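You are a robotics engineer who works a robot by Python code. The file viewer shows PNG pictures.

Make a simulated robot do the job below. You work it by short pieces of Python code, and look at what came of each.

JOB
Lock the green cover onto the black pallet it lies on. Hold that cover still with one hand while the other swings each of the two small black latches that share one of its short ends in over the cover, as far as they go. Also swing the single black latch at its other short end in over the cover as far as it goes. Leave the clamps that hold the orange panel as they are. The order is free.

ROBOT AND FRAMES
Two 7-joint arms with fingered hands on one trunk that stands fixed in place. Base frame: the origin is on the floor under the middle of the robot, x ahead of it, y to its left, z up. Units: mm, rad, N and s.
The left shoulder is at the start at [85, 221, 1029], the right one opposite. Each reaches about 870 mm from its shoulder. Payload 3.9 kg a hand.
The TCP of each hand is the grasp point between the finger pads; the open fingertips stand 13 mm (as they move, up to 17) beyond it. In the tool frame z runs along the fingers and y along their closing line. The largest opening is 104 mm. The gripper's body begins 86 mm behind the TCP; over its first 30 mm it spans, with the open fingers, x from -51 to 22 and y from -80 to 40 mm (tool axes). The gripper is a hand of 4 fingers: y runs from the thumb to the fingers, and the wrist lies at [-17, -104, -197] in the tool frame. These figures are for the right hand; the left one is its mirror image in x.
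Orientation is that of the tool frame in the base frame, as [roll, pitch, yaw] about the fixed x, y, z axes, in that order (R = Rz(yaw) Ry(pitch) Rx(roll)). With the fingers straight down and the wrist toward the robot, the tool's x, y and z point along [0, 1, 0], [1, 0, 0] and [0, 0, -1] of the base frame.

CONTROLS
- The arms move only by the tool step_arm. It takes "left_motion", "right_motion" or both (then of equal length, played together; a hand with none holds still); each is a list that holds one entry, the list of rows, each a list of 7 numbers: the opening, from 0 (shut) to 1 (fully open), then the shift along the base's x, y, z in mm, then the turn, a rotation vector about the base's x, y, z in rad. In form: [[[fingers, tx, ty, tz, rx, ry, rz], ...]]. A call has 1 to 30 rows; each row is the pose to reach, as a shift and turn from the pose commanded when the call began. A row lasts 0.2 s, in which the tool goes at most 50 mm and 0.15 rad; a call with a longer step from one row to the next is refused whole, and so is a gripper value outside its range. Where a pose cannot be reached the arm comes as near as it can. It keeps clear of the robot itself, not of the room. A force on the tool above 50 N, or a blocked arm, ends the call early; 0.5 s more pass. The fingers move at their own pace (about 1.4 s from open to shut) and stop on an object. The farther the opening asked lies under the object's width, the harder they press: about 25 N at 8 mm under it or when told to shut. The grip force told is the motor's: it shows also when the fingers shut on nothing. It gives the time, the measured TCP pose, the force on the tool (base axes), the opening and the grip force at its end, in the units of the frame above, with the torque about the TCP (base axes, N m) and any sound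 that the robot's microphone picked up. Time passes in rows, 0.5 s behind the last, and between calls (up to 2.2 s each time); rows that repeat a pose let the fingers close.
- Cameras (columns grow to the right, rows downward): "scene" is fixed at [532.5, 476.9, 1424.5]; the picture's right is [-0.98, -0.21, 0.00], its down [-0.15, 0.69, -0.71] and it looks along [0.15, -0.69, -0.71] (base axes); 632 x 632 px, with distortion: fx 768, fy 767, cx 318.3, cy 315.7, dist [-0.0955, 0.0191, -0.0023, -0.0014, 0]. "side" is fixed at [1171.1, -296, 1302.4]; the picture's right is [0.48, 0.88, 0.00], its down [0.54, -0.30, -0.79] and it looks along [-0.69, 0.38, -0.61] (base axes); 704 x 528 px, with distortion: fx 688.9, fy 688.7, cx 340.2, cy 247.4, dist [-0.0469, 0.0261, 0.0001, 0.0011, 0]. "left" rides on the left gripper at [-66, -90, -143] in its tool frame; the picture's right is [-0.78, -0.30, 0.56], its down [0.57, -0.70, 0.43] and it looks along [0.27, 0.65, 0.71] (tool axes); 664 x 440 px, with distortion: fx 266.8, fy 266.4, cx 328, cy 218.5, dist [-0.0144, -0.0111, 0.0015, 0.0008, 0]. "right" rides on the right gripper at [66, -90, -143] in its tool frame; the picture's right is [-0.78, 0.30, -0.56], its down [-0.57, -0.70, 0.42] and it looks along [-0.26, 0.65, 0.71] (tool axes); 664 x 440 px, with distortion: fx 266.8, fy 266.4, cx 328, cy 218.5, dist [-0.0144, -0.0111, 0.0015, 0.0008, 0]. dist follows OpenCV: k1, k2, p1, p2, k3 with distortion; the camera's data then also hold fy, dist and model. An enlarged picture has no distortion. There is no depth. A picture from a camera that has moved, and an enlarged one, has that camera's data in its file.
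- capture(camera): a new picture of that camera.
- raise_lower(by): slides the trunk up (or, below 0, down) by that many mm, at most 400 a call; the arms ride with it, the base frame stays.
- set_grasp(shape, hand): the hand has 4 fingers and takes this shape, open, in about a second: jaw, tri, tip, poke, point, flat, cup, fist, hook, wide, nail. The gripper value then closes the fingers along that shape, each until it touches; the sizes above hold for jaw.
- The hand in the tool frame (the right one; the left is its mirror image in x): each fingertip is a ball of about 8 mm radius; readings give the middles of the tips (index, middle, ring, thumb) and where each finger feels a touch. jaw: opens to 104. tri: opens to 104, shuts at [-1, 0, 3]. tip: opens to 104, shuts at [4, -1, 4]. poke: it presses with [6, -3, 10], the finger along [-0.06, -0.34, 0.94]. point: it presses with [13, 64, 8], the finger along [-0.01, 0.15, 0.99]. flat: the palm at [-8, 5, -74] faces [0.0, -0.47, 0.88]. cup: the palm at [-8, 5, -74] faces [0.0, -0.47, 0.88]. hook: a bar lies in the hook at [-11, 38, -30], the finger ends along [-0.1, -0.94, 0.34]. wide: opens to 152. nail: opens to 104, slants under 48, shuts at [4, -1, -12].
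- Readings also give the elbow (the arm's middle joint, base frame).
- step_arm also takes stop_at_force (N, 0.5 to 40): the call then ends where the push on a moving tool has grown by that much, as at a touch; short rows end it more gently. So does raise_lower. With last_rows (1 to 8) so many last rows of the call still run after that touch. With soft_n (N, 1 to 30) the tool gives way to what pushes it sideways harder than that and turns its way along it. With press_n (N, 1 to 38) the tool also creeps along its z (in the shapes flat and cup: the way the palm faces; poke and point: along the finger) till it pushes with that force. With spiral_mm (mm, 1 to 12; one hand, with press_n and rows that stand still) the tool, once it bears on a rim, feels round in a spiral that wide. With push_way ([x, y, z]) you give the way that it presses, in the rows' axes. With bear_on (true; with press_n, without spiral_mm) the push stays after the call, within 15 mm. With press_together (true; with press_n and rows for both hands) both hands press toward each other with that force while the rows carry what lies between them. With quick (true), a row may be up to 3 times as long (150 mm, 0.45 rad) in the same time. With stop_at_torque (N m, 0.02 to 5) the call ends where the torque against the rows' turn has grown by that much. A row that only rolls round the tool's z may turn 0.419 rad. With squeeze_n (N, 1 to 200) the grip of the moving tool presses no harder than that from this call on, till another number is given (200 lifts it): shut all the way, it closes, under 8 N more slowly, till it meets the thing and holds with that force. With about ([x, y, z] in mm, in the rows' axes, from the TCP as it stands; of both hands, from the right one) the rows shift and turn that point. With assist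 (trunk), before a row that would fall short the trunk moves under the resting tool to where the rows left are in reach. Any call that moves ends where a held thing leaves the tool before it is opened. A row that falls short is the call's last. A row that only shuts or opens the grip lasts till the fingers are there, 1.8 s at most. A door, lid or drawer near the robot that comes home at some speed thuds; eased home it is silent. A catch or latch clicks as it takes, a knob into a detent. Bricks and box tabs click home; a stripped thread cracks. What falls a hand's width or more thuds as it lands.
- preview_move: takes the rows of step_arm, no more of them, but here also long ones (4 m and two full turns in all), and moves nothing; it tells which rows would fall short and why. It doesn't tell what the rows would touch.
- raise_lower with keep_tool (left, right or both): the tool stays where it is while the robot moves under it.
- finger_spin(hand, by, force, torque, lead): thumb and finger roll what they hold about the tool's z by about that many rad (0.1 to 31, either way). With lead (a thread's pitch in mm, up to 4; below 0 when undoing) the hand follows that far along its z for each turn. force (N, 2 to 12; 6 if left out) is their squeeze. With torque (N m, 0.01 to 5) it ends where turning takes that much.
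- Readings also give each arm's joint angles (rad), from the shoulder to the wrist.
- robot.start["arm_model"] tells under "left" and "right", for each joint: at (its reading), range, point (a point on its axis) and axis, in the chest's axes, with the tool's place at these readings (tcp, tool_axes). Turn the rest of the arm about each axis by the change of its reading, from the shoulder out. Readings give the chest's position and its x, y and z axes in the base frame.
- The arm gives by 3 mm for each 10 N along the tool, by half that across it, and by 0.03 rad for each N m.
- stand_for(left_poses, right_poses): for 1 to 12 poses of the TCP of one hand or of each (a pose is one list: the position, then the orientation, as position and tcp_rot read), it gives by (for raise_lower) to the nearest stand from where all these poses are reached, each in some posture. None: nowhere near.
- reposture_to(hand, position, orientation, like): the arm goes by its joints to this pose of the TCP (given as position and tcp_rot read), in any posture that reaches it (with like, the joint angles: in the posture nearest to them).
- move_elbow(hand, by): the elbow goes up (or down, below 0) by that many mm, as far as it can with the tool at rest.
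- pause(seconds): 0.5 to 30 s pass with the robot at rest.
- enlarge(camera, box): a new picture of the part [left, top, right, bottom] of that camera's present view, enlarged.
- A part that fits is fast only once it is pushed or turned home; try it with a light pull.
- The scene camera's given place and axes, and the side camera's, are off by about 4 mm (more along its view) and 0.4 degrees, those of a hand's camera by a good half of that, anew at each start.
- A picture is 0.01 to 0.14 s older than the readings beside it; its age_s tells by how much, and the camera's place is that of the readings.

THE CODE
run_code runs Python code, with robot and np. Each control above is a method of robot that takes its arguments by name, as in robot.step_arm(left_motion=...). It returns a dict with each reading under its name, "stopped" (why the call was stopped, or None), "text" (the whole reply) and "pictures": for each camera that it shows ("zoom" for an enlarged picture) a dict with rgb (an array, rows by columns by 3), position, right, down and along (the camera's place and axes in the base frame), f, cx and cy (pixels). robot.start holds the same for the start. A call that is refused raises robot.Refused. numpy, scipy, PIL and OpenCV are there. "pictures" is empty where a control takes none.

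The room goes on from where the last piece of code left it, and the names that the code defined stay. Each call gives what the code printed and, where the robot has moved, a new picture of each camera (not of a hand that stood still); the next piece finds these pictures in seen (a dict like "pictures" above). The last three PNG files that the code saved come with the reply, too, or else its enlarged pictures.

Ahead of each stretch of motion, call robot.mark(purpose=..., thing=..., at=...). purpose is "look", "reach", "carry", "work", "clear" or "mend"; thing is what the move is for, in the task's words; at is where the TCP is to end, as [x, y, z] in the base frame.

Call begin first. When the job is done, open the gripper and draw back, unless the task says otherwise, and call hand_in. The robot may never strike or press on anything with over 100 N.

Request:
begin()

```text
The code runs in /workdir/runs/start0.
time_s: 0.0
left_position: [568.4, 212.9, 987.4]
left_tcp_rot: [-3.14, -0.002, 1.57]
left_wrist_force: [-0.1, 0.5, -0.2]
left_ft_torque: [-0.01, -0.01, 0.03]
left_grip_width: 103.7
left_grip_force: 0.1
left_shape: jaw
left_fingertips: [[-12.0, 59.8, 3.4], [10.5, 59.6, 3.4], [35.1, 59.4, 0.4], [-0.1, -59.7, 1.3]]
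left_joint angles: [0.85, 0.927, -0.283, 2.107, 0.937, -1.864, 0.834]
left_elbow: [285.9, 414.4, 948.9]
right_position: [527.9, -205.6, 989.3]
right_tcp_rot: [3.141, 0.0, 1.571]
right_wrist_force: [1.6, -0.7, -0.6]
right_ft_torque: [0.01, 0.04, 0.0]
right_grip_width: 103.5
right_grip_force: 0.0
right_shape: jaw
right_fingertips: [[11.8, 59.1, 3.5], [-11.2, 60.1, 3.6], [-34.7, 59.4, 1.0], [-0.5, -59.8, 1.6]]
right_joint angles: [1.068, 1.405, -0.508, 1.923, -1.791, 1.532, -2.41]
right_elbow: [223.9, -472.5, 1061.2]
trunk travel left (down, up): [-475.0, 465.0]
chest position: [0.6, 0.8, 1022.8]
chest axes: [[1.0, -0.0002, -0.0002], [0.0002, 1.0, 0.0], [0.0002, 0.0, 1.0]]
at 0 s; pictures: scene, right, left, side
```

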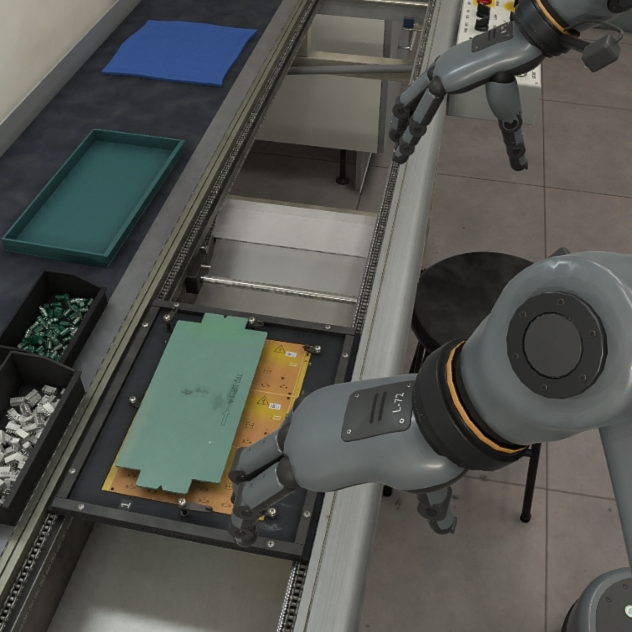

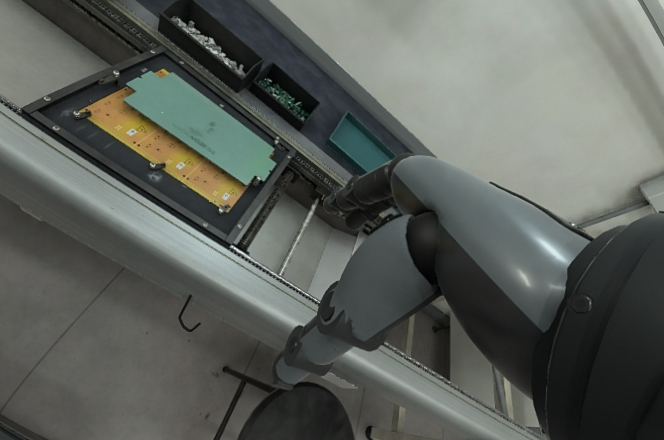

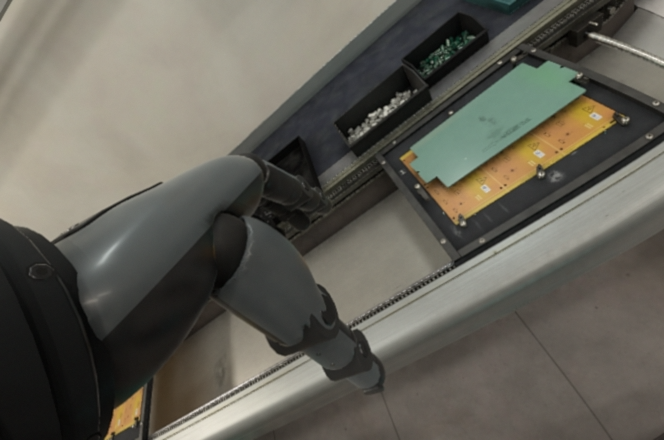

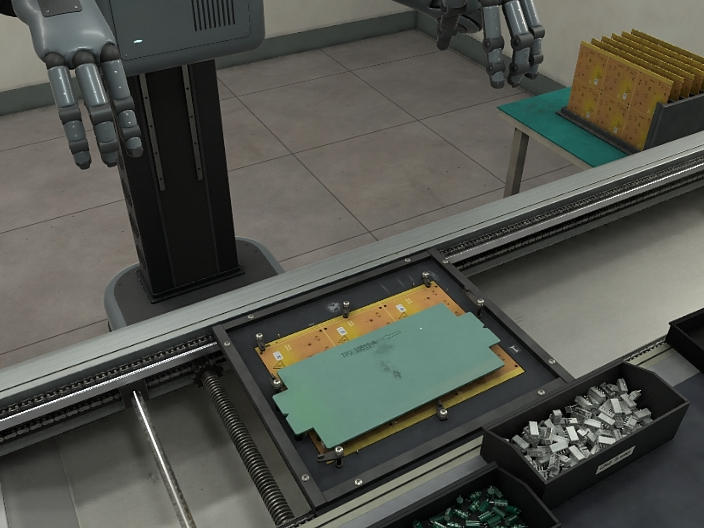

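```python
import numpy as np, cv2
from PIL import Image
print(robot.start.keys())
for k,v in robot.start['pictures'].items():
    print(k, {a:(b if a!='rgb' else b.shape) for a,b in v.items()})
print(robot.start['arm_model'])
z1=robot.enlarge(camera='scene', box=[40,280,370,610])
Image.fromarray(z1['pictures']['zoom']['rgb']).save('z1.png')
z2=robot.enlarge(camera='side', box=[200,240,580,520])
Image.fromarray(z2['pictures']['zoom']['rgb']).save('z2.png')
print(z1['text'])
print({a:(b if a!='rgb' else b.shape) for a,b in z1['pictures']['zoom'].items()})
```

```text
dict_keys(['stopped', 'text', 'time_s', 'left_position', 'left_tcp_rot', 'left_wrist_force', 'left_ft_torque', 'left_grip_width', 'left_grip_force', 'left_shape', 'left_fingertips', 'left_joint angles', 'left_elbow', 'right_position', 'right_tcp_rot', 'right_wrist_force', 'right_ft_torque', 'right_grip_width', 'right_grip_force', 'right_shape', 'right_fingertips', 'right_joint angles', 'right_elbow', 'trunk travel left (down, up)', 'chest position', 'chest axes', 'pictures', 'arm_model'])
scene {'position': array([ 532.5,  476.9, 1424.5]), 'right': array([-0.9787, -0.2053,  0.    ]), 'down': array([-0.1451,  0.6916, -0.7075]), 'along': array([ 0.1453, -0.6924, -0.7067]), 'f': 768.0, 'cx': 318.3, 'cy': 315.7, 'fy': 767.0, 'dist': array([-0.0955,  0.0191, -0.0023, -0.0014,  0.    ]), 'model': 'radial', 'age_s': 0.027, 'rgb': (632, 632, 3)}
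right {'position': array([ 436.7, -139.2, 1132.5]), 'right': array([ 0.2955, -0.7759,  0.5574]), 'down': array([-0.7019, -0.5721, -0.4242]), 'along': array([ 0.6481, -0.2659, -0.7137]), 'f': 266.8, 'cx': 328.0, 'cy': 218.5, 'fy': 266.4, 'dist': array([-0.0144, -0.0111,  0.0015,  0.0008,  0.    ]), 'model': 'radial', 'age_s': 0.04, 'rgb': (440, 664, 3)}
left {'position': array([ 479. ,  146.1, 1130.4]), 'right': array([-0.2969, -0.7763, -0.5561]), 'down': array([-0.7023,  0.5721, -0.4237]), 'along': array([ 0.6471,  0.2648, -0.715 ]), 'f': 266.8, 'cx': 328.0, 'cy': 218.5, 'fy': 266.4, 'dist': array([-0.0144, -0.0111,  0.0015,  0.0008,  0.    ]), 'model': 'radial', 'age_s': 0.05, 'rgb': (440, 664, 3)}
side {'position': array([1171.1, -296. , 1302.4]), 'right': array([0.4829, 0.8757, 0.    ]), 'down': array([ 0.536 , -0.2956, -0.7908]), 'along': array([-0.6925,  0.3819, -0.6121]), 'f': 688.9, 'cx': 340.2, 'cy': 247.4, 'fy': 688.7, 'dist': array([-0.0469,  0.0261,  0.0001,  0.0011,  0.    ]), 'model': 'radial', 'age_s': 0.042, 'rgb': (528, 704, 3)}
{'left': {'at': [0.84928, 0.92712, -0.28257, 2.10661, 0.93689, -1.86454, 0.83357], 'range': [[-1.15192, 2.96706], [-0.40143, 2.56563], [-2.56563, 2.56563], [0.03491, 2.51327], [-2.86234, 2.86234], [-2.00713, 2.00713], [-3.00197, 3.00197]], 'point': [[69.8, 153.6, 0.1], [85.2, 221.0, 6.7], [138.0, 283.4, -22.5], [283.6, 417.0, -75.4], [347.8, 352.1, -8.7], [463.2, 229.5, 162.0], [496.3, 229.5, 118.1]], 'axis': [[0.0001, -0.9553, -0.2955], [0.6605, -0.2219, 0.7173], [-0.608, -0.7187, 0.3375], [0.239, -0.571, -0.7854], [-0.3407, 0.7081, -0.6185], [-0.5911, -0.6729, -0.4448], [-0.6012, -0.0001, 0.7991]], 'slides': [False, False, False, False, False, False, False], 'tcp': [567.5, 212.6, -34.6], 'tool_axes': [[-0.0008, 1.0, -0.0005], [1.0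, 0.0008, -0.0007], [-0.0007, -0.0005, -1.0]]}, 'right': {'at': [1.06744, 1.40429, -0.50841, 1.92335, -1.79071, 1.53292, -2.41065], 'range': [[-1.15192, 2.96706], [-0.40143, 2.56563], [-2.56563, 2.56563], [0.03491, 2.51327], [-2.86234, 2.86234], [-2.00713, 2.00713], [-3.00197, 3.00197]], 'point': [[69.8, -153.5, 0.1], [87.8, -219.9, 10.2], [122.0, -299.5, 15.2], [225.6, -474.0, 40.5], [312.2, -423.1, 92.5], [422.3, -222.6, 164.6], [455.4, -222.6, 120.7]], 'axis': [[-0.0001, -0.9553, 0.2955], [-0.4823, -0.2589, -0.8369], [0.394, -0.9174, 0.0567], [-0.4487, -0.1381, 0.8829], [0.6167, 0.6671, 0.4178], [-0.5333, 0.7445, -0.4016], [0.602, 0.0005, -0.7985]], 'slides': [False, False, False, False, False, False, False], 'tcp': [526.7, -205.7, -31.9], 'tool_axes': [[-0.0004, 1.0, 0.0003], [1.0, 0.0004, 0.0002], [0.0002, 0.0003, -1.0]]}}
1.86 times; it has an f, cx and cy of its own
{'position': array([ 532.5,  476.9, 1424.5]), 'right': array([-0.9787, -0.2053,  0.    ]), 'down': array([-0.1451,  0.6916, -0.7075]), 'along': array([ 0.1453, -0.6924, -0.7067]), 'f': 1429.9, 'cx': 532.8, 'cy': 66.8, 'age_s': 0.027, 'rgb': (632, 632, 3)}
at 0 s; pictures: z1.png, z2.png
```

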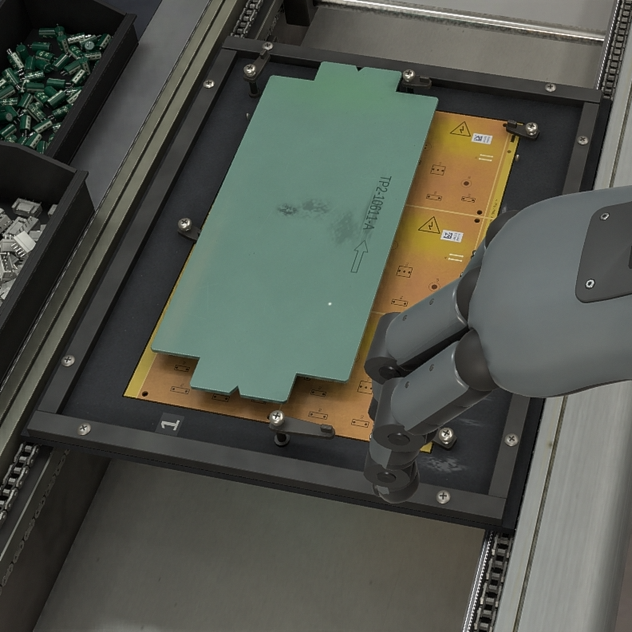

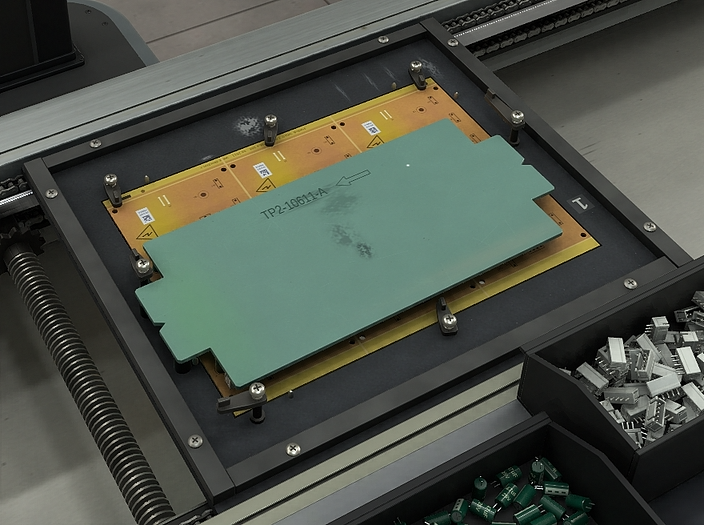

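```python
Z={}
def zoom(name,cam,box):
    r=robot.enlarge(camera=cam, box=box)
    p=r['pictures']['zoom']; Z[name]=p
    Image.fromarray(p['rgb']).save(name+'.png'); return p
zoom('sc_a','scene',[155,290,275,380])
zoom('sc_b','scene',[135,455,240,545])
zoom('sd_a','side',[255,360,375,480])
```

```text
at 0 s; pictures: sc_a.png, sc_b.png, sd_a.png
```

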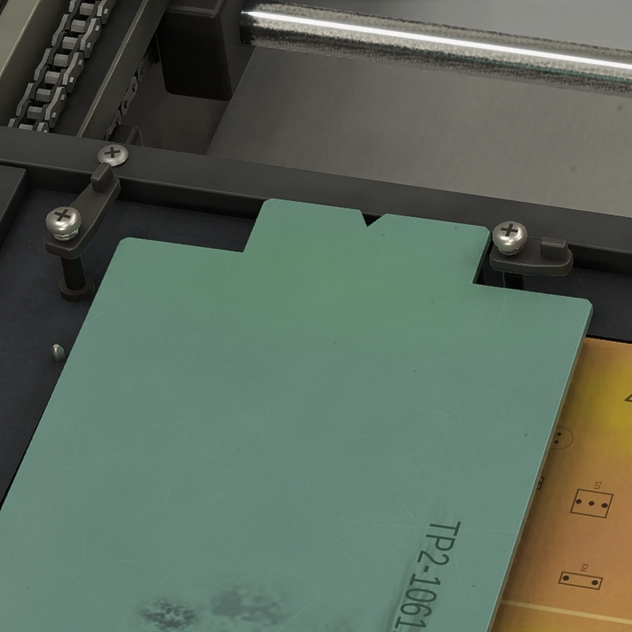

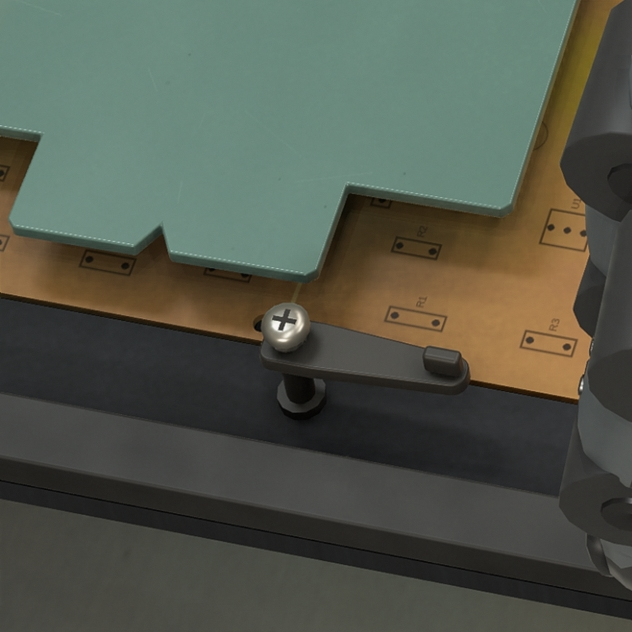

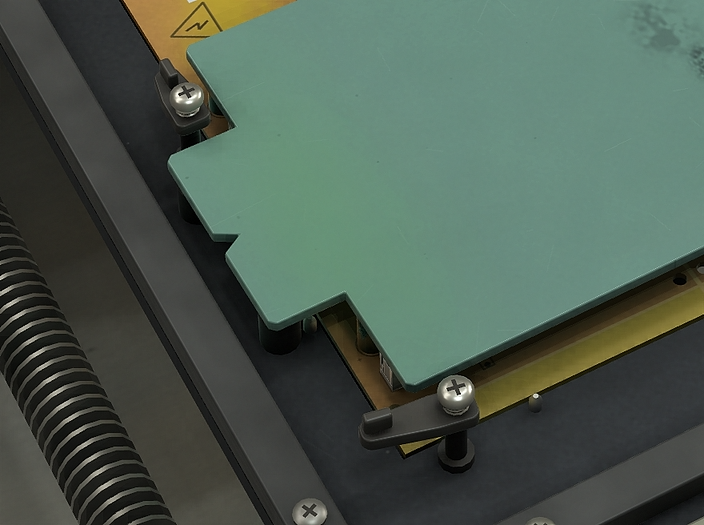

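```python
zoom('sd_b','side',[430,260,530,360])
zoom('lf_a','left',[490,40,630,150])
zoom('rt_a','right',[200,120,310,220])
```

```text
at 0 s; pictures: sd_b.png, lf_a.png, rt_a.png
```

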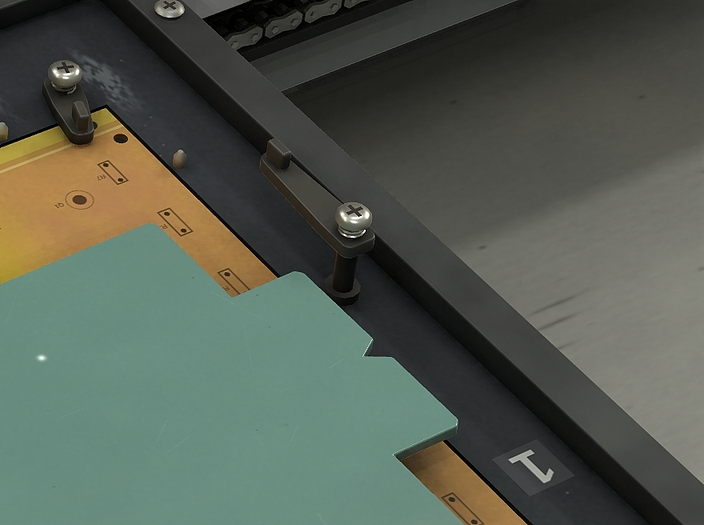

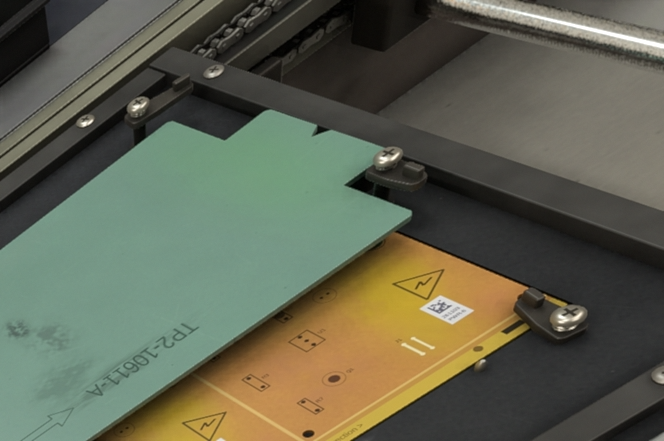

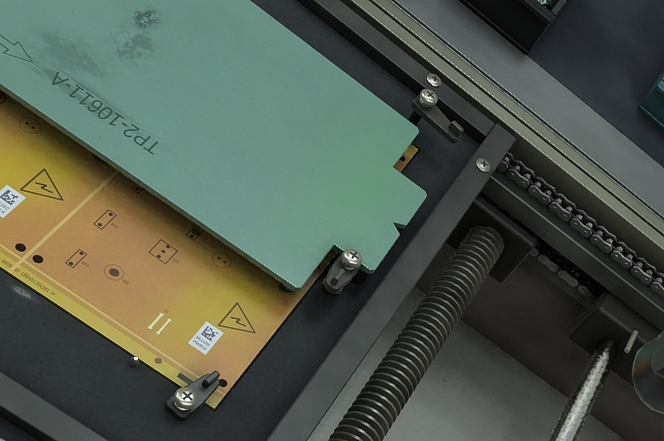

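```python
zoom('rt_b','right',[70,50,180,140])
zoom('lf_b','left',[380,130,490,240])
zoom('sc_c','scene',[100,290,360,550])
```

```text
at 0 s; pictures: rt_b.png, lf_b.png, sc_c.png
```

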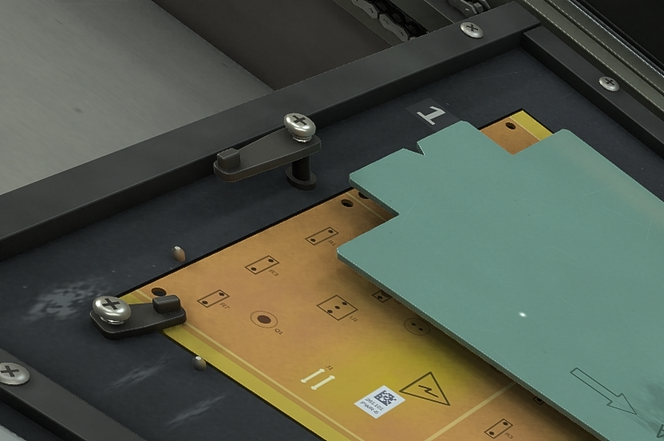

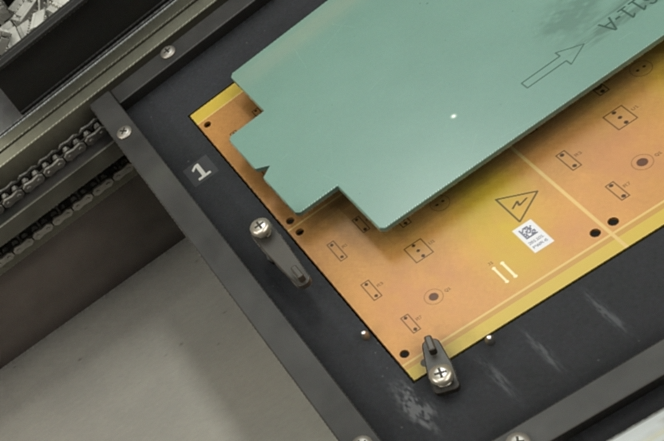

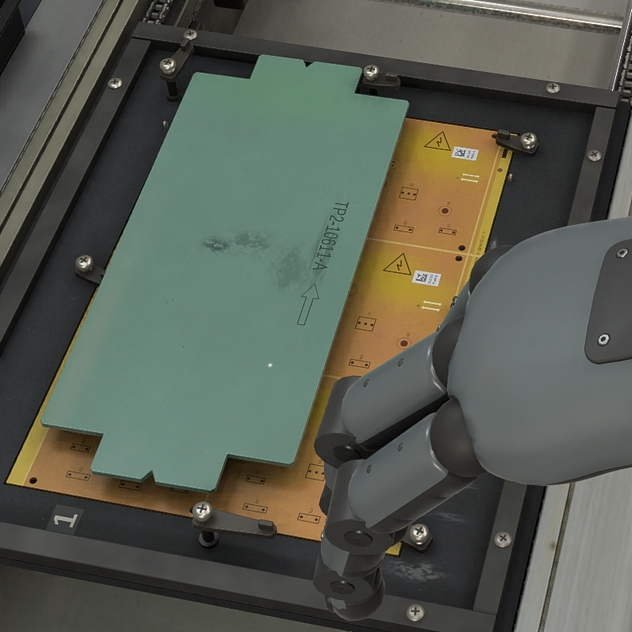

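```python
def ray(p,uv):
    u,v=uv
    if 'dist' in p and p.get('dist') is not None:
        K=np.array([[p['f'],0,p['cx']],[0,p.get('fy',p['f']),p['cy']],[0,0,1]])
        x,y=cv2.undistortPoints(np.array([[[u,v]]],float),K,np.array(p['dist']))[0,0]
    else:
        x=(u-p['cx'])/p['f']; y=(v-p['cy'])/p.get('fy',p['f'])
    d=np.array(p['along'])+x*np.array(p['right'])+y*np.array(p['down'])
    return np.array(p['position'],float), d/np.linalg.norm(d)
def tri(obs):
    A=np.zeros((3,3));b=np.zeros(3);R=[]
    for n,uv in obs.items():
        o,d=ray(Z[n],uv);M=np.eye(3)-np.outer(d,d);A+=M;b+=M@o;R.append((o,M))
    X=np.linalg.solve(A,b)
    return X,[round(float(np.linalg.norm(M@(X-o))),1) for o,M in R]
def onz(p,uv,z):
    o,d=ray(p,uv); return o+d*(z-o[2])/d[2]
def proj(p,X):
    X=np.array(X,float)-p['position']; c=np.array([X@p['right'],X@p['down'],X@p['along']])
    if 'dist' in p and p.get('dist') is not None:
        K=np.array([[p['f'],0,p['cx']],[0,p.get('fy',p['f']),p['cy']],[0,0,1]])
        return cv2.projectPoints(c[None],np.zeros(3),np.zeros(3),K,np.array(p['dist']))[0][0,0]
    return np.array([p['cx']+p['f']*c[0]/c[2],p['cy']+p.get('fy',p['f'])*c[1]/c[2]])
OBS={
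'A_piv':{'sc_a':(63,217),'sd_a':(456,388),'lf_a':(137,104),'rt_a':(428,96)},
'B_piv':{'sc_a':(510,232),'sd_a':(186,93),'lf_a':(388,154),'rt_a':(351,257)},
'C_piv':{'sc_b':(285,320),'sd_b':(353,211),'rt_b':(298,121),'lf_b':(260,227)},
'A_tab':{'sc_a':(102,171),'sd_a':(377,416),'lf_a':(181,80),'rt_a':(456,126)},
'B_tab':{'sc_a':(554,243),'sd_a':(168,67),'lf_a':(414,167),'rt_a':(337,279)},
'C_tab':{'sc_b':(442,355),'sd_b':(278,147),'rt_b':(228,154),'lf_b':(299,276)},
'notchR':{'sc_a':(368,226),'sd_a':(238,235),'lf_a':(313,135),'rt_a':(393,224)},
'notchL':{'sc_b':(161,224),'sd_b':(364,355),'rt_b':(424,155),'lf_b':(268,166)},
'inR_far':{'sc_a':(244,251),'sd_a':(346,292),'lf_a':(224,139),'rt_a':(393,165)},
'inR_near':{'sc_a':(473,283),'sd_a':(234,124),'lf_a':(345,184),'rt_a':(333,244)},
'inL_near':{'sc_b':(347,184),'sd_b':(232,297),'rt_b':(399,212),'lf_b':(338,185)},
'inL_far':{'sc_b':(43,132),'sd_b':(394,455),'rt_b':(514,154),'lf_b':(263,109)},
'cR_far':{'sc_a':(121,238),'sd_a':(410,386),'lf_a':(167,120),'rt_a':(419,131)},
'cR_near':{'sc_a':(592,300),'sd_a':(186,48),'lf_a':(414,213),'rt_a':(299,289)},
'cL_near':{'sc_b':(508,210),'sd_b':(153,222),'rt_b':(334,251),'lf_b':(384,229)},
'tabR_far':{'sc_a':(266,198),'sd_a':(274,323),'lf_a':(268,109),'rt_a':(427,193)},
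'tabL_near':{'sc_b':(313,273),'sd_b':(299,270),'rt_b':(348,176),'lf_b':(300,213)},
'A_base':{'sc_a':(77,287),'sd_a':(456,455)},
'C_base':{'sc_b':(301,395),'sd_b':(342,288),'rt_b':(301,177)},
'frameA':{'sc_a':(113,154),'sd_a':(309,511),'lf_a':(213,71),'rt_a':(483,164)},
'clampR':{'lf_a':(568,314),'rt_a':(186,398)},
'clampL':{'sd_b':(65,68),'rt_b':(111,305),'lf_b':(441,375)},
'dot':{'sd_b':(41,357),'rt_b':(522,315),'lf_b':(453,116)},
}
P={}
for k,o in OBS.items():
    P[k],e=tri(o); print(k,P[k].round(1),e)
```

```text
A_piv [ 839.1 -115.3  780.5] [1.7, 0.9, 2.7, 1.9]
B_piv [ 738.8 -131.   780.8] [1.7, 1.4, 3.0, 2.2]
C_piv [740.8 120.9 780.5] [0.6, 1.3, 1.9, 2.1]
A_tab [ 836.1 -132.3  779.2] [1.7, 1.0, 2.9, 2.0]
B_tab [ 728.3 -131.2  779. ] [2.1, 1.6, 2.7, 2.3]
C_tab [714.3 120.9 778.6] [0.9, 1.4, 1.9, 2.6]
notchR [ 774.3 -135.5  771.4] [1.6, 1.5, 3.1, 1.8]
notchL [770.3 102.4 771.2] [0.4, 1.0, 1.6, 1.6]
inR_far [ 799.9 -121.4  772. ] [1.0, 1.4, 2.9, 1.7]
inR_near [ 745.6 -122.4  772. ] [1.6, 1.3, 3.1, 1.9]
inL_near [742.4  88.6 771.4] [0.2, 1.5, 2.1, 2.5]
inL_far [796.5  89.3 771.6] [0.1, 1.1, 1.6, 1.9]
cR_far [ 828.4 -120.5  771.3] [1.6, 0.8, 2.4, 1.8]
cR_near [ 718.2 -122.6  771.5] [1.6, 1.8, 3.1, 1.6]
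cL_near [714.4  87.6 770.9] [0.4, 1.7, 1.9, 2.7]
tabR_far [ 799.7 -139.   771.7] [1.7, 1.4, 3.2, 1.6]
tabL_near [742.4 106.  771.1] [0.3, 1.6, 2.0, 2.7]
A_base [ 840.6 -115.2  758.5] [0.0, 0.0]
C_base [741.5 121.8 758.1] [0.9, 1.0, 1.1]
frameA [ 841.7 -151.1  766.1] [1.7, 0.8, 2.8, 1.6]
clampR [ 652.4 -114.4  770.7] [0.0, 0.0]
clampL [656.2 105.2 765.2] [1.5, 1.7, 2.4]
dot [737.9  42.5 771.3] [1.4, 1.6, 2.3]
at 0 s; pictures: none, as the robot has not moved
```

```python
from scipy.optimize import least_squares
from scipy.spatial.transform import Rotation as Rot
CAM={'sc':'scene','sd':'side','lf':'left','rt':'right'}
cams=['sc','sd','lf','rt']
def corr(p,d):
    q=dict(p); R=Rot.from_rotvec(d[3:]).as_matrix()
    q['position']=np.array(p['position'])+d[:3]
    for a in('right','down','along'): q[a]=R@np.array(p[a])
    return q
names=[k for k in OBS if k not in('clampR',)]
def res(x):
    D={c:x[6*i:6*i+6] for i,c in enumerate(cams)}; r=[]
    X=x[24:].reshape(-1,3)
    C={n:corr(Z[n],D[n[:2]]) for n in Z}
    for k,Xk in zip(names,X):
        for n,uv in OBS[k].items():
            r+=list((proj(C[n],Xk)-uv)/1.5)
    for c in cams:
        s=1 if c in('sc','sd') else 0.55
        r+=list(D[c][:3]/(3*s))+list(D[c][3:]/(np.radians(0.3)*s))
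    return np.array(r)
x0=np.r_[np.zeros(24),np.concatenate([P[k] for k in names])]
sol=least_squares(res,x0,loss='soft_l1',x_scale=np.r_[np.tile([1,1,1,.002,.002,.002],4),np.ones(len(x0)-24)])
D={c:sol.x[6*i:6*i+6] for i,c in enumerate(cams)}
for c in cams: print(c,D[c][:3].round(1),np.degrees(D[c][3:]).round(2))
PB=dict(zip(names,sol.x[24:].reshape(-1,3)))
C={n:corr(Z[n],D[n[:2]]) for n in Z}
for k in names: print(k,PB[k].round(1),[np.round(np.linalg.norm(proj(C[n],PB[k])-uv),1) for n,uv in OBS[k].items()])
# top-down rectified views
def rect(p,z,x0,x1,y0,y1,s):
    xs=np.arange(x1,x0,-1/s); ys=np.arange(y1,y0,-1/s)
    Xg,Yg=np.meshgrid(xs,ys,indexing='ij')
    W=np.stack([Xg,Yg,np.full_like(Xg,z)],-1)-p['position']
    c=np.stack([W@p['right'],W@p['down'],W@p['along']],-1)
    a=c[...,0]/c[...,2]; b=c[...,1]/c[...,2]
    if p.get('dist') is not None:
        k1,k2,p1,p2,k3=p['dist']; r2=a*a+b*b; f=1+k1*r2+k2*r2*r2
        a,b=a*f+2*p1*a*b+p2*(r2+2*a*a), b*f+p1*(r2+2*b*b)+2*p2*a*b
    return cv2.remap(p['rgb'],(p['cx']+p['f']*a).astype('f4'),(p['cy']+p.get('fy',p['f'])*b).astype('f4'),cv2.INTER_CUBIC)
def gam(im,g=0.6): return (255*(im/255.)**g).astype('u1')
def crop(n,cx,cy,w=110,s=3):
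    im=Z[n]['rgb']; im=cv2.copyMakeBorder(im,w,w,w,w,cv2.BORDER_CONSTANT)[cy:cy+2*w,cx:cx+2*w]
    return gam(cv2.resize(im,None,fx=s,fy=s,interpolation=cv2.INTER_CUBIC))
Image.fromarray(np.hstack([crop('sd_a',420,420,80,4),crop('sc_a',85,235,80,4)])).save('A.png')
Image.fromarray(np.hstack([crop('sd_a',190,110,80,4),crop('sc_a',530,255,80,4)])).save('B.png')
```

```text
sc [ 0.4 -1.6  0.6] [ 0.21  0.02 -0.28]
sd [-1.   0.1  1.1] [0.03 0.07 0.14]
lf [ 0.8  1.5 -1.1] [ 0.06 -0.02 -0.01]
rt [-0.5 -0.8  0.4] [-0.14  0.03  0.09]
A_piv [ 837.1 -114.8  780.9] [np.float64(0.8), np.float64(0.3), np.float64(0.9), np.float64(0.8)]
B_piv [ 737.  -130.6  780.9] [np.float64(0.2), np.float64(0.3), np.float64(0.4), np.float64(1.3)]
C_piv [739.  121.  781.5] [np.float64(0.7), np.float64(0.5), np.float64(0.9), np.float64(0.7)]
A_tab [ 834.2 -131.9  779.4] [np.float64(1.3), np.float64(0.4), np.float64(1.1), np.float64(1.0)]
B_tab [ 726.7 -130.6  779.5] [np.float64(0.9), np.float64(0.4), np.float64(0.6), np.float64(3.8)]
C_tab [712.8 121.  779.7] [np.float64(0.7), np.float64(0.5), np.float64(0.8), np.float64(3.6)]
notchR [ 772.4 -134.9  771.6] [np.float64(0.4), np.float64(0.7), np.float64(0.9), np.float64(0.7)]
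notchL [768.3 102.5 772. ] [np.float64(0.0), np.float64(0.4), np.float64(0.7), np.float64(1.9)]
inR_far [ 798.  -120.9  772.1] [np.float64(2.0), np.float64(0.7), np.float64(0.3), np.float64(1.5)]
inR_near [ 743.8 -122.   772.2] [np.float64(1.2), np.float64(1.0), np.float64(0.6), np.float64(0.8)]
inL_near [740.4  88.9 772. ] [np.float64(0.6), np.float64(0.8), np.float64(1.5), np.float64(1.2)]
inL_far [794.3  89.6 772.2] [np.float64(1.8), np.float64(0.7), np.float64(0.8), np.float64(1.7)]
cR_far [ 826.3 -119.9  771.7] [np.float64(0.8), np.float64(1.0), np.float64(1.6), np.float64(1.6)]
cR_near [ 716.5 -122.2  771.7] [np.float64(0.6), np.float64(1.1), np.float64(0.9), np.float64(0.7)]
cL_near [712.6  88.  771.5] [np.float64(0.4), np.float64(0.7), np.float64(0.3), np.float64(2.0)]
tabR_far [ 797.8 -138.4  772. ] [np.float64(0.2), np.float64(0.9), np.float64(1.3), np.float64(0.5)]
tabL_near [740.5 106.3 771.9] [np.float64(0.3), np.float64(1.0), np.float64(0.1), np.float64(1.8)]
A_base [ 837.3 -115.   758.1] [np.float64(0.1), np.float64(0.1)]
C_base [739.3 121.2 758.7] [np.float64(0.3), np.float64(0.4), np.float64(0.5)]
frameA [ 839.6 -150.6  766.4] [np.float64(0.2), np.float64(0.7), np.float64(1.0), np.float64(0.7)]
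clampL [654.7 105.  766.4] [np.float64(0.4), np.float64(0.6), np.float64(1.0)]
dot [736.2  42.7 772.1] [np.float64(0.2), np.float64(0.8), np.float64(1.0)]
at 0 s; pictures: A.png, B.png
```

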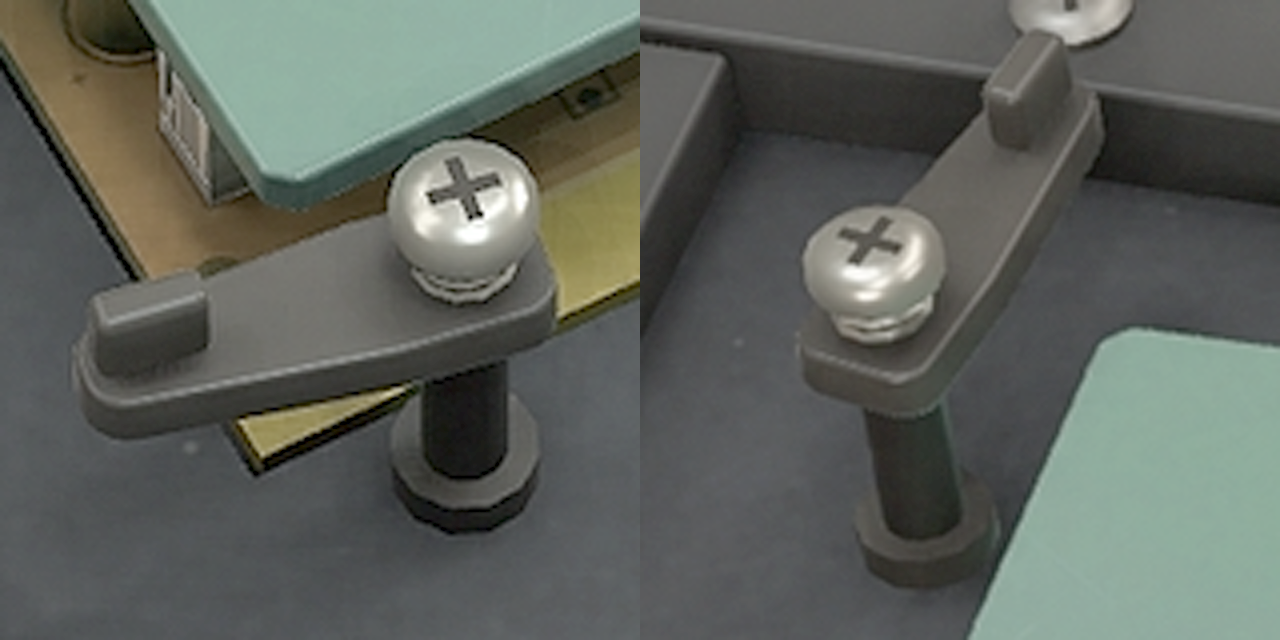

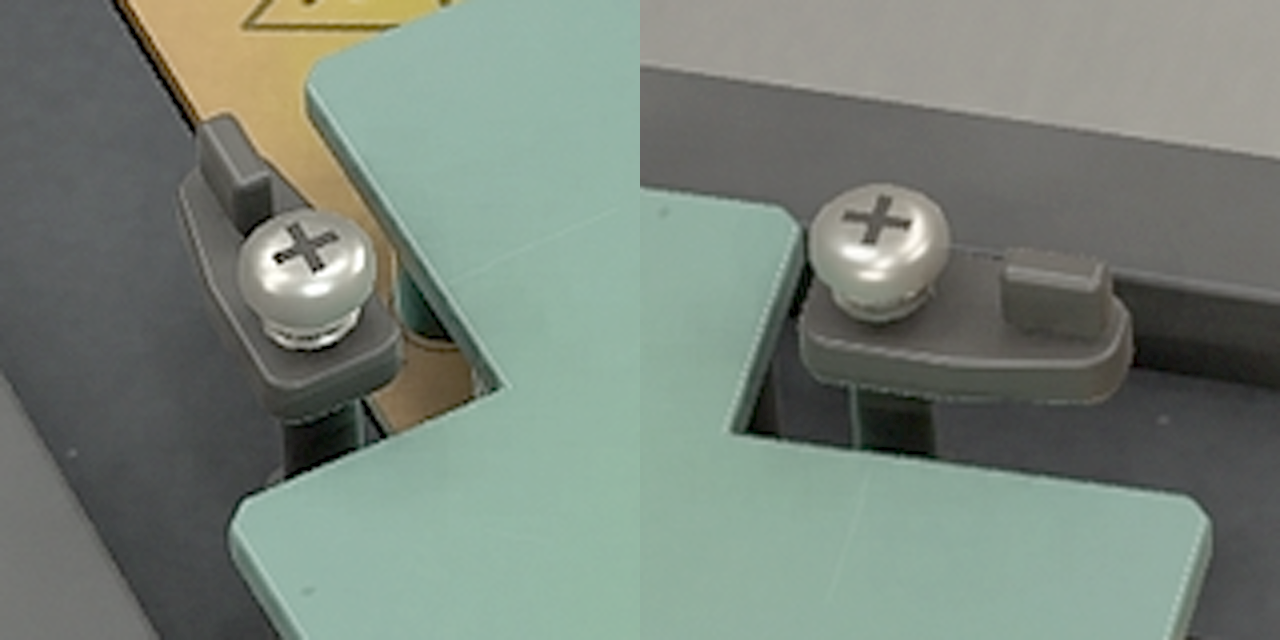

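```python
S=robot.start['pictures']
Z['sc_0']=S['scene'];Z['sd_0']=S['side'];Z['lf_0']=S['left'];Z['rt_0']=S['right']
def triC(obs,C=None):
    A=np.zeros((3,3));b=np.zeros(3);R=[]
    for n,uv in obs.items():
        o,d=ray(corr(Z[n],D[n[:2]]) if n[:2] in('sc','sd') or C is None else Z[n],uv);M=np.eye(3)-np.outer(d,d);A+=M;b+=M@o;R.append((o,M))
    X=np.linalg.solve(A,b)
    return X.round(1),[round(float(np.linalg.norm(M@(X-o))),1) for o,M in R]
print('white bin corner',triC({'sc_0':(80,372),'sd_0':(484,429),'lf_0':(427,86),'rt_0':(243,77)}))
print('green bin corner',triC({'sc_0':(104,289),'lf_0':(487,32),'rt_0':(304,121)}))
def Rt(yaw,tilt,roll=0):
    # fingers down, wrist toward robot; tilt forward; yaw about base z
    R0=np.array([[0,1,0],[1,0,0],[0,0,-1.]]).T
    return Rot.from_euler('z',yaw,degrees=True).as_matrix()@Rot.from_euler('x',roll,degrees=True).as_matrix()@Rot.from_euler('y',-tilt,degrees=True).as_matrix()@R0
def Rof(e): return Rot.from_euler('xyz',e).as_matrix()
st=robot.start
TIP={'right':np.array([6,-3,10.]),'left':np.array([-6,-3,10.])}
def prev(hand,tips,R,st):
    p0=np.array(st[hand+'_position']);R0=Rof(st[hand+'_tcp_rot'])
    rows=[[0,*(np.array(t)-R@TIP[hand]-p0),*Rot.from_matrix(R@R0.T).as_rotvec()] for t in tips]
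    return robot.preview_move(**{hand+'_motion':[[list(map(float,r)) for r in rows]]})
for yaw in(0,20,35):
  for tilt in(10,20,30):
    r=prev('right',[[848,-135,800],[848,-135,773],[818,-118,773],[726,-143,773]],Rt(yaw,tilt),st)
    print('R',yaw,tilt,r['text'][:400])
for yaw in(0,-20,-35):
  for tilt in(10,20):
    r=prev('left',[[770,20,800],[770,20,772],[712,135,773],[750,90,773]],Rt(yaw,tilt),st)
    print('L',yaw,tilt,r['text'][:400])
```

```text
white bin corner (array([893. ,   2.9, 801.3]), [1.3, 1.2, 1.6, 3.2])
green bin corner (array([ 921.3, -132.1,  793.1]), [0.8, 3.9, 3.2])
R 0 10 every row is in reach
right fingertips at the last pose, as now bent (base frame): [[785.0, -137.0, 792.0], [786.0, -160.0, 791.0], [784.0, -184.0, 794.0], [667.0, -149.0, 773.0]]
R 0 20 every row is in reach
right fingertips at the last pose, as now bent (base frame): [[781.0, -137.0, 802.0], [782.0, -160.0, 801.0], [780.0, -184.0, 804.0], [668.0, -149.0, 763.0]]
R 0 30 every row is in reach
right fingertips at the last pose, as now bent (base frame): [[775.0, -137.0, 811.0], [777.0, -160.0, 811.0], [774.0, -184.0, 814.0], [671.0, -149.0, 753.0]]
R 20 10 right hand would fall short: row 1, 2, 3, 4 (row 1: joint 7 at its end (1 is at the shoulder); short by 89.0 mm and 0.087 rad; another posture of the arm reaches the last pose; with assist the robot looks for a place from which the rows are in reach)
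right fingertips at the last pose, as now bent (base frame): [[779.0, -117.0, 792.0], [788.0, -138.0, 791.0], [795.0, -161.0, 794.0], [673.0, -169.0,
R 20 20 right hand would fall short: row 1, 2, 3 (row 1: joint 7 at its end (1 is at the shoulder); short by 65.0 mm and 0.087 rad; another posture of the arm reaches the last pose; with assist the robot looks for a place from which the rows are in reach)
right fingertips at the last pose, as now bent (base frame): [[775.0, -118.0, 802.0], [785.0, -140.0, 801.0], [791.0, -163.0, 804.0], [674.0, -168.0, 76
R 20 30 right hand would fall short: row 1, 2, 3 (row 1: joint 7 at its end (1 is at the shoulder); short by 41.0 mm and 0.07 rad; another posture of the arm reaches the last pose; with assist the robot looks for a place from which the rows are in reach)
right fingertips at the last pose, as now bent (base frame): [[770.0, -120.0, 811.0], [779.0, -142.0, 811.0], [785.0, -165.0, 814.0], [676.0, -167.0, 753
R 35 10 right hand would fall short: row 1, 2, 3, 4 (row 1: joint 7 at its end (1 is at the shoulder); short by 159.0 mm and 0.279 rad; another posture of the arm reaches the last pose; with assist the robot looks for a place from which the rows are in reach)
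right fingertips at the last pose, as now bent (base frame): [[771.0, -104.0, 792.0], [785.0, -122.0, 791.0], [797.0, -143.0, 794.0], [681.0, -181.0
R 35 20 right hand would fall short: row 1, 2, 3, 4 (row 1: joint 7 at its end (1 is at the shoulder); short by 141.0 mm and 0.279 rad; another posture of the arm reaches the last pose; with assist the robot looks for a place from which the rows are in reach)
right fingertips at the last pose, as now bent (base frame): [[767.0, -106.0, 802.0], [782.0, -124.0, 801.0], [793.0, -145.0, 804.0], [682.0, -181.0
R 35 30 right hand would fall short: row 1, 2, 3, 4 (row 1: joint 7 at its end (1 is at the shoulder); short by 135.0 mm and 0.279 rad; another posture of the arm reaches the last pose; with assist the robot looks for a place from which the rows are in reach)
right fingertips at the last pose, as now bent (base frame): [[763.0, -109.0, 811.0], [777.0, -127.0, 811.0], [788.0, -149.0, 814.0], [684.0, -179.0
L 0 10 every row is in reach
left fingertips at the last pose, as now bent (base frame): [[809.0, 84.0, 791.0], [810.0, 107.0, 790.0], [810.0, 131.0, 794.0], [692.0, 96.0, 772.0]]
L 0 20 every row is in reach
left fingertips at the last pose, as now bent (base frame): [[805.0, 84.0, 801.0], [806.0, 107.0, 800.0], [805.0, 131.0, 804.0], [693.0, 96.0, 762.0]]
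L -20 10 every row is in reach
left fingertips at the last pose, as now bent (base frame): [[803.0, 64.0, 791.0], [812.0, 85.0, 790.0], [820.0, 108.0, 794.0], [697.0, 115.0, 772.0]]
L -20 20 every row is in reach
left fingertips at the last pose, as now bent (base frame): [[800.0, 65.0, 801.0], [809.0, 86.0, 800.0], [816.0, 109.0, 804.0], [698.0, 115.0, 762.0]]
L -35 10 every row is in reach
left fingertips at the last pose, as now bent (base frame): [[795.0, 51.0, 791.0], [809.0, 69.0, 790.0], [822.0, 89.0, 794.0], [705.0, 128.0, 772.0]]
L -35 20 every row is in reach
left fingertips at the last pose, as now bent (base frame): [[792.0, 53.0, 801.0], [806.0, 71.0, 800.0], [818.0, 91.0, 804.0], [706.0, 127.0, 762.0]]
at 0 s; pictures: scene, side
```

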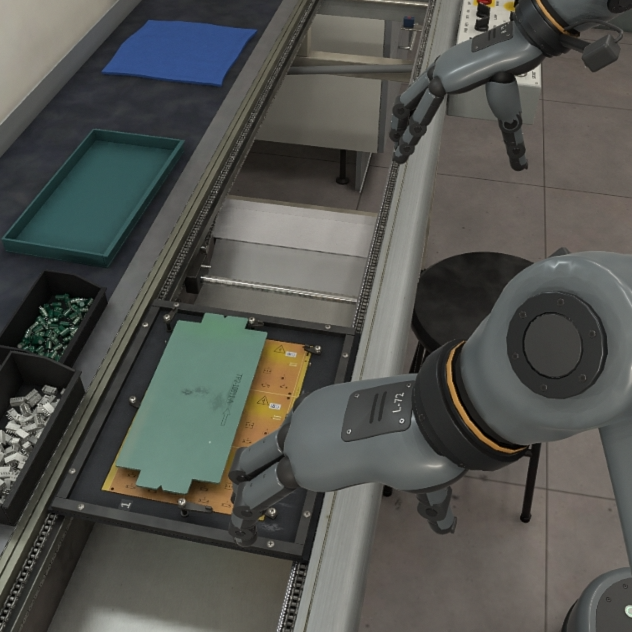

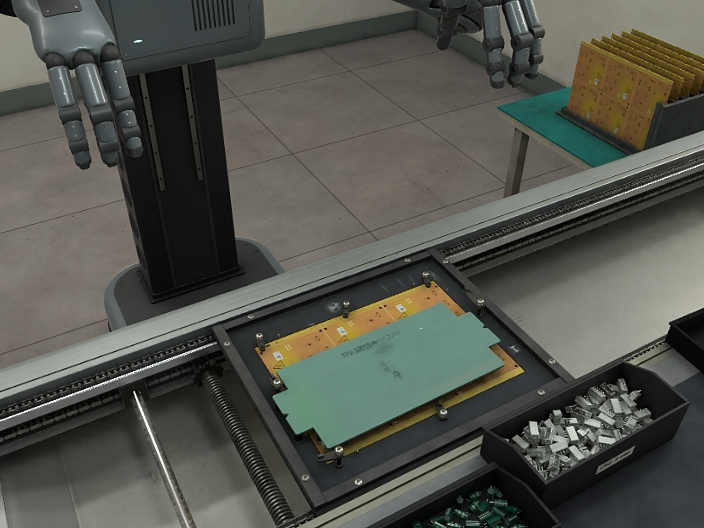

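```python
robot.mark(purpose='reach',thing='green cover',at=[771,15,790])
r=robot.set_grasp(shape='poke',hand='left')
robot.mark(purpose='reach',thing='small black latch (far one)',at=[848,-137,800])
r=robot.set_grasp(shape='poke',hand='right')
print(r['text']); st=r
```

```text
time_s: 3.2
left_position: [568.3, 213.0, 987.4]
left_tcp_rot: [-3.14, -0.002, 1.57]
left_wrist_force: [-0.8, 0.1, 0.4]
left_ft_torque: [0.01, -0.02, -0.01]
left_grip_width: 0.0
left_grip_force: 0.1
left_shape: poke
left_fingertips: [[-7.1, -0.4, 3.0], [11.1, -4.3, -46.4], [29.5, -7.4, -54.3], [-7.0, -3.8, -39.7]]
left_joint angles: [0.85, 0.927, -0.283, 2.107, 0.937, -1.864, 0.834]
left_elbow: [285.9, 414.4, 948.9]
right_position: [527.9, -205.5, 989.4]
right_tcp_rot: [3.141, 0.0, 1.571]
right_wrist_force: [0.2, 1.0, 0.6]
right_ft_torque: [-0.01, 0.0, 0.0]
right_grip_width: 0.1
right_grip_force: 0.0
right_shape: poke
right_fingertips: [[7.1, -1.1, 3.5], [-10.8, -2.8, -39.9], [-29.9, -7.3, -48.2], [17.6, 3.0, -33.9]]
right_joint angles: [1.066, 1.405, -0.508, 1.923, -1.791, 1.532, -2.41]
right_elbow: [223.9, -472.5, 1061.2]
trunk travel left (down, up): [-475.0, 465.0]
chest position: [0.5, 0.8, 1022.8]
chest axes: [[1.0, 0.0, -0.0001], [0.0, 1.0, 0.0], [0.0001, 0.0, 1.0]]
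at 3 s; pictures: scene, right, left, side
```

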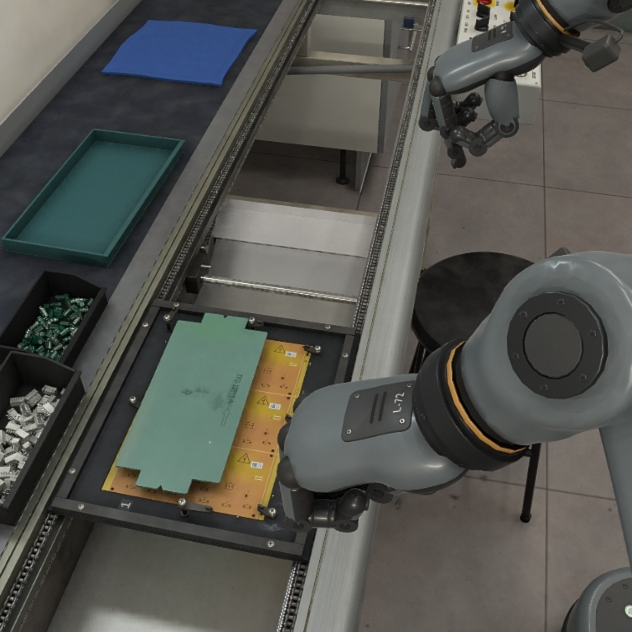

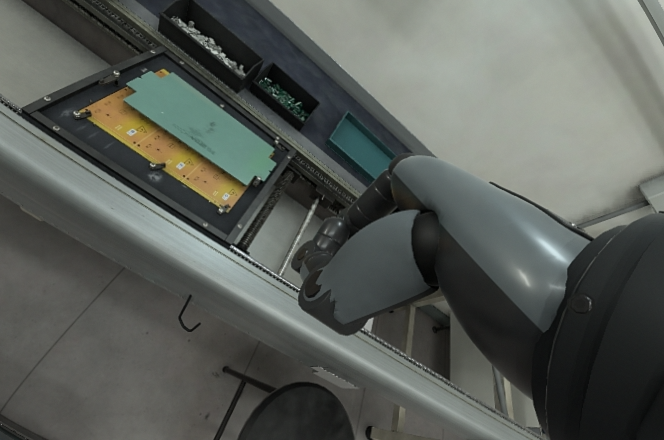

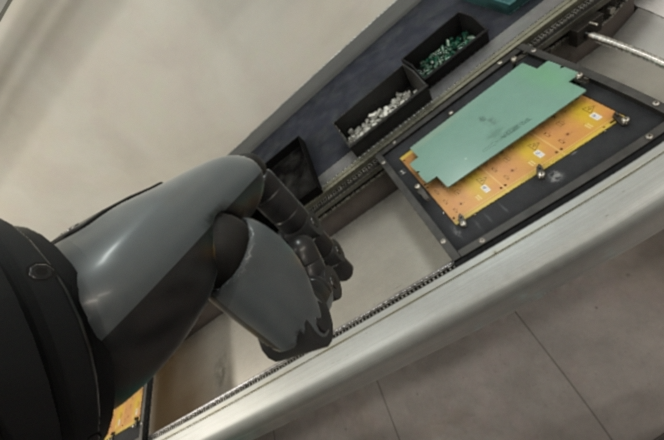

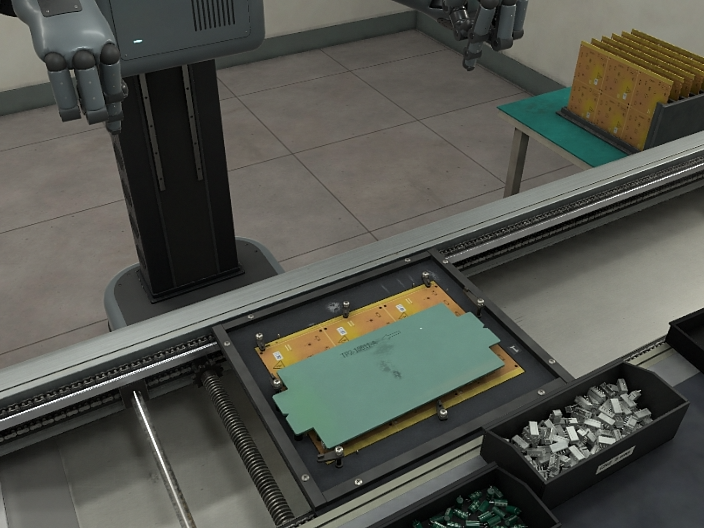

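```python
def tipw(st,hand,i=0):
    return np.array(st[hand+'_position'])+Rof(st[hand+'_tcp_rot'])@np.array(st[hand+'_fingertips'][i])
def draw(p,key,pts,rad=None,g=0.7):
    q=corr(p,D[key]) if key else p
    im=gam(p['rgb'],g).copy()
    for X,rr in pts:
        uv=proj(q,X); dist=(np.array(X)-q['position'])@q['along']
        c=tuple(int(round(a*16)) for a in uv)
        cv2.circle(im,c,int(16*max(1,q['f']*rr/dist)),(255,60,60),1,cv2.LINE_AA,4)
    return im
ims=[]
for cam,key,hand in(('side','sd','right'),('side','sd','left'),('scene','sc','right')):
    X=tipw(st,hand); uv=proj(S[cam],X); print(cam,hand,X.round(1),uv)
    u,v=int(uv[0]),int(uv[1]); w=55
    v0=max(0,v-75)
    p=robot.enlarge(camera=cam,box=[u-w,v0,u+w,v0+2*w])['pictures']['zoom']
    Image.fromarray(draw(p,key,[(tipw(st,hand,i),8) for i in range(4)])).save(f't_{key}_{hand}.png')
```

```text
side right [ 526.8 -198.4  985.9] [112.34779754 122.27845274]
side left [567.9 205.9 984.4] [466.71701735  59.63950191]
scene right [ 526.8 -198.4  985.9] [459.87427904 162.63684066]
at 3 s; pictures: t_sd_right.png, t_sd_left.png, t_sc_right.png
```

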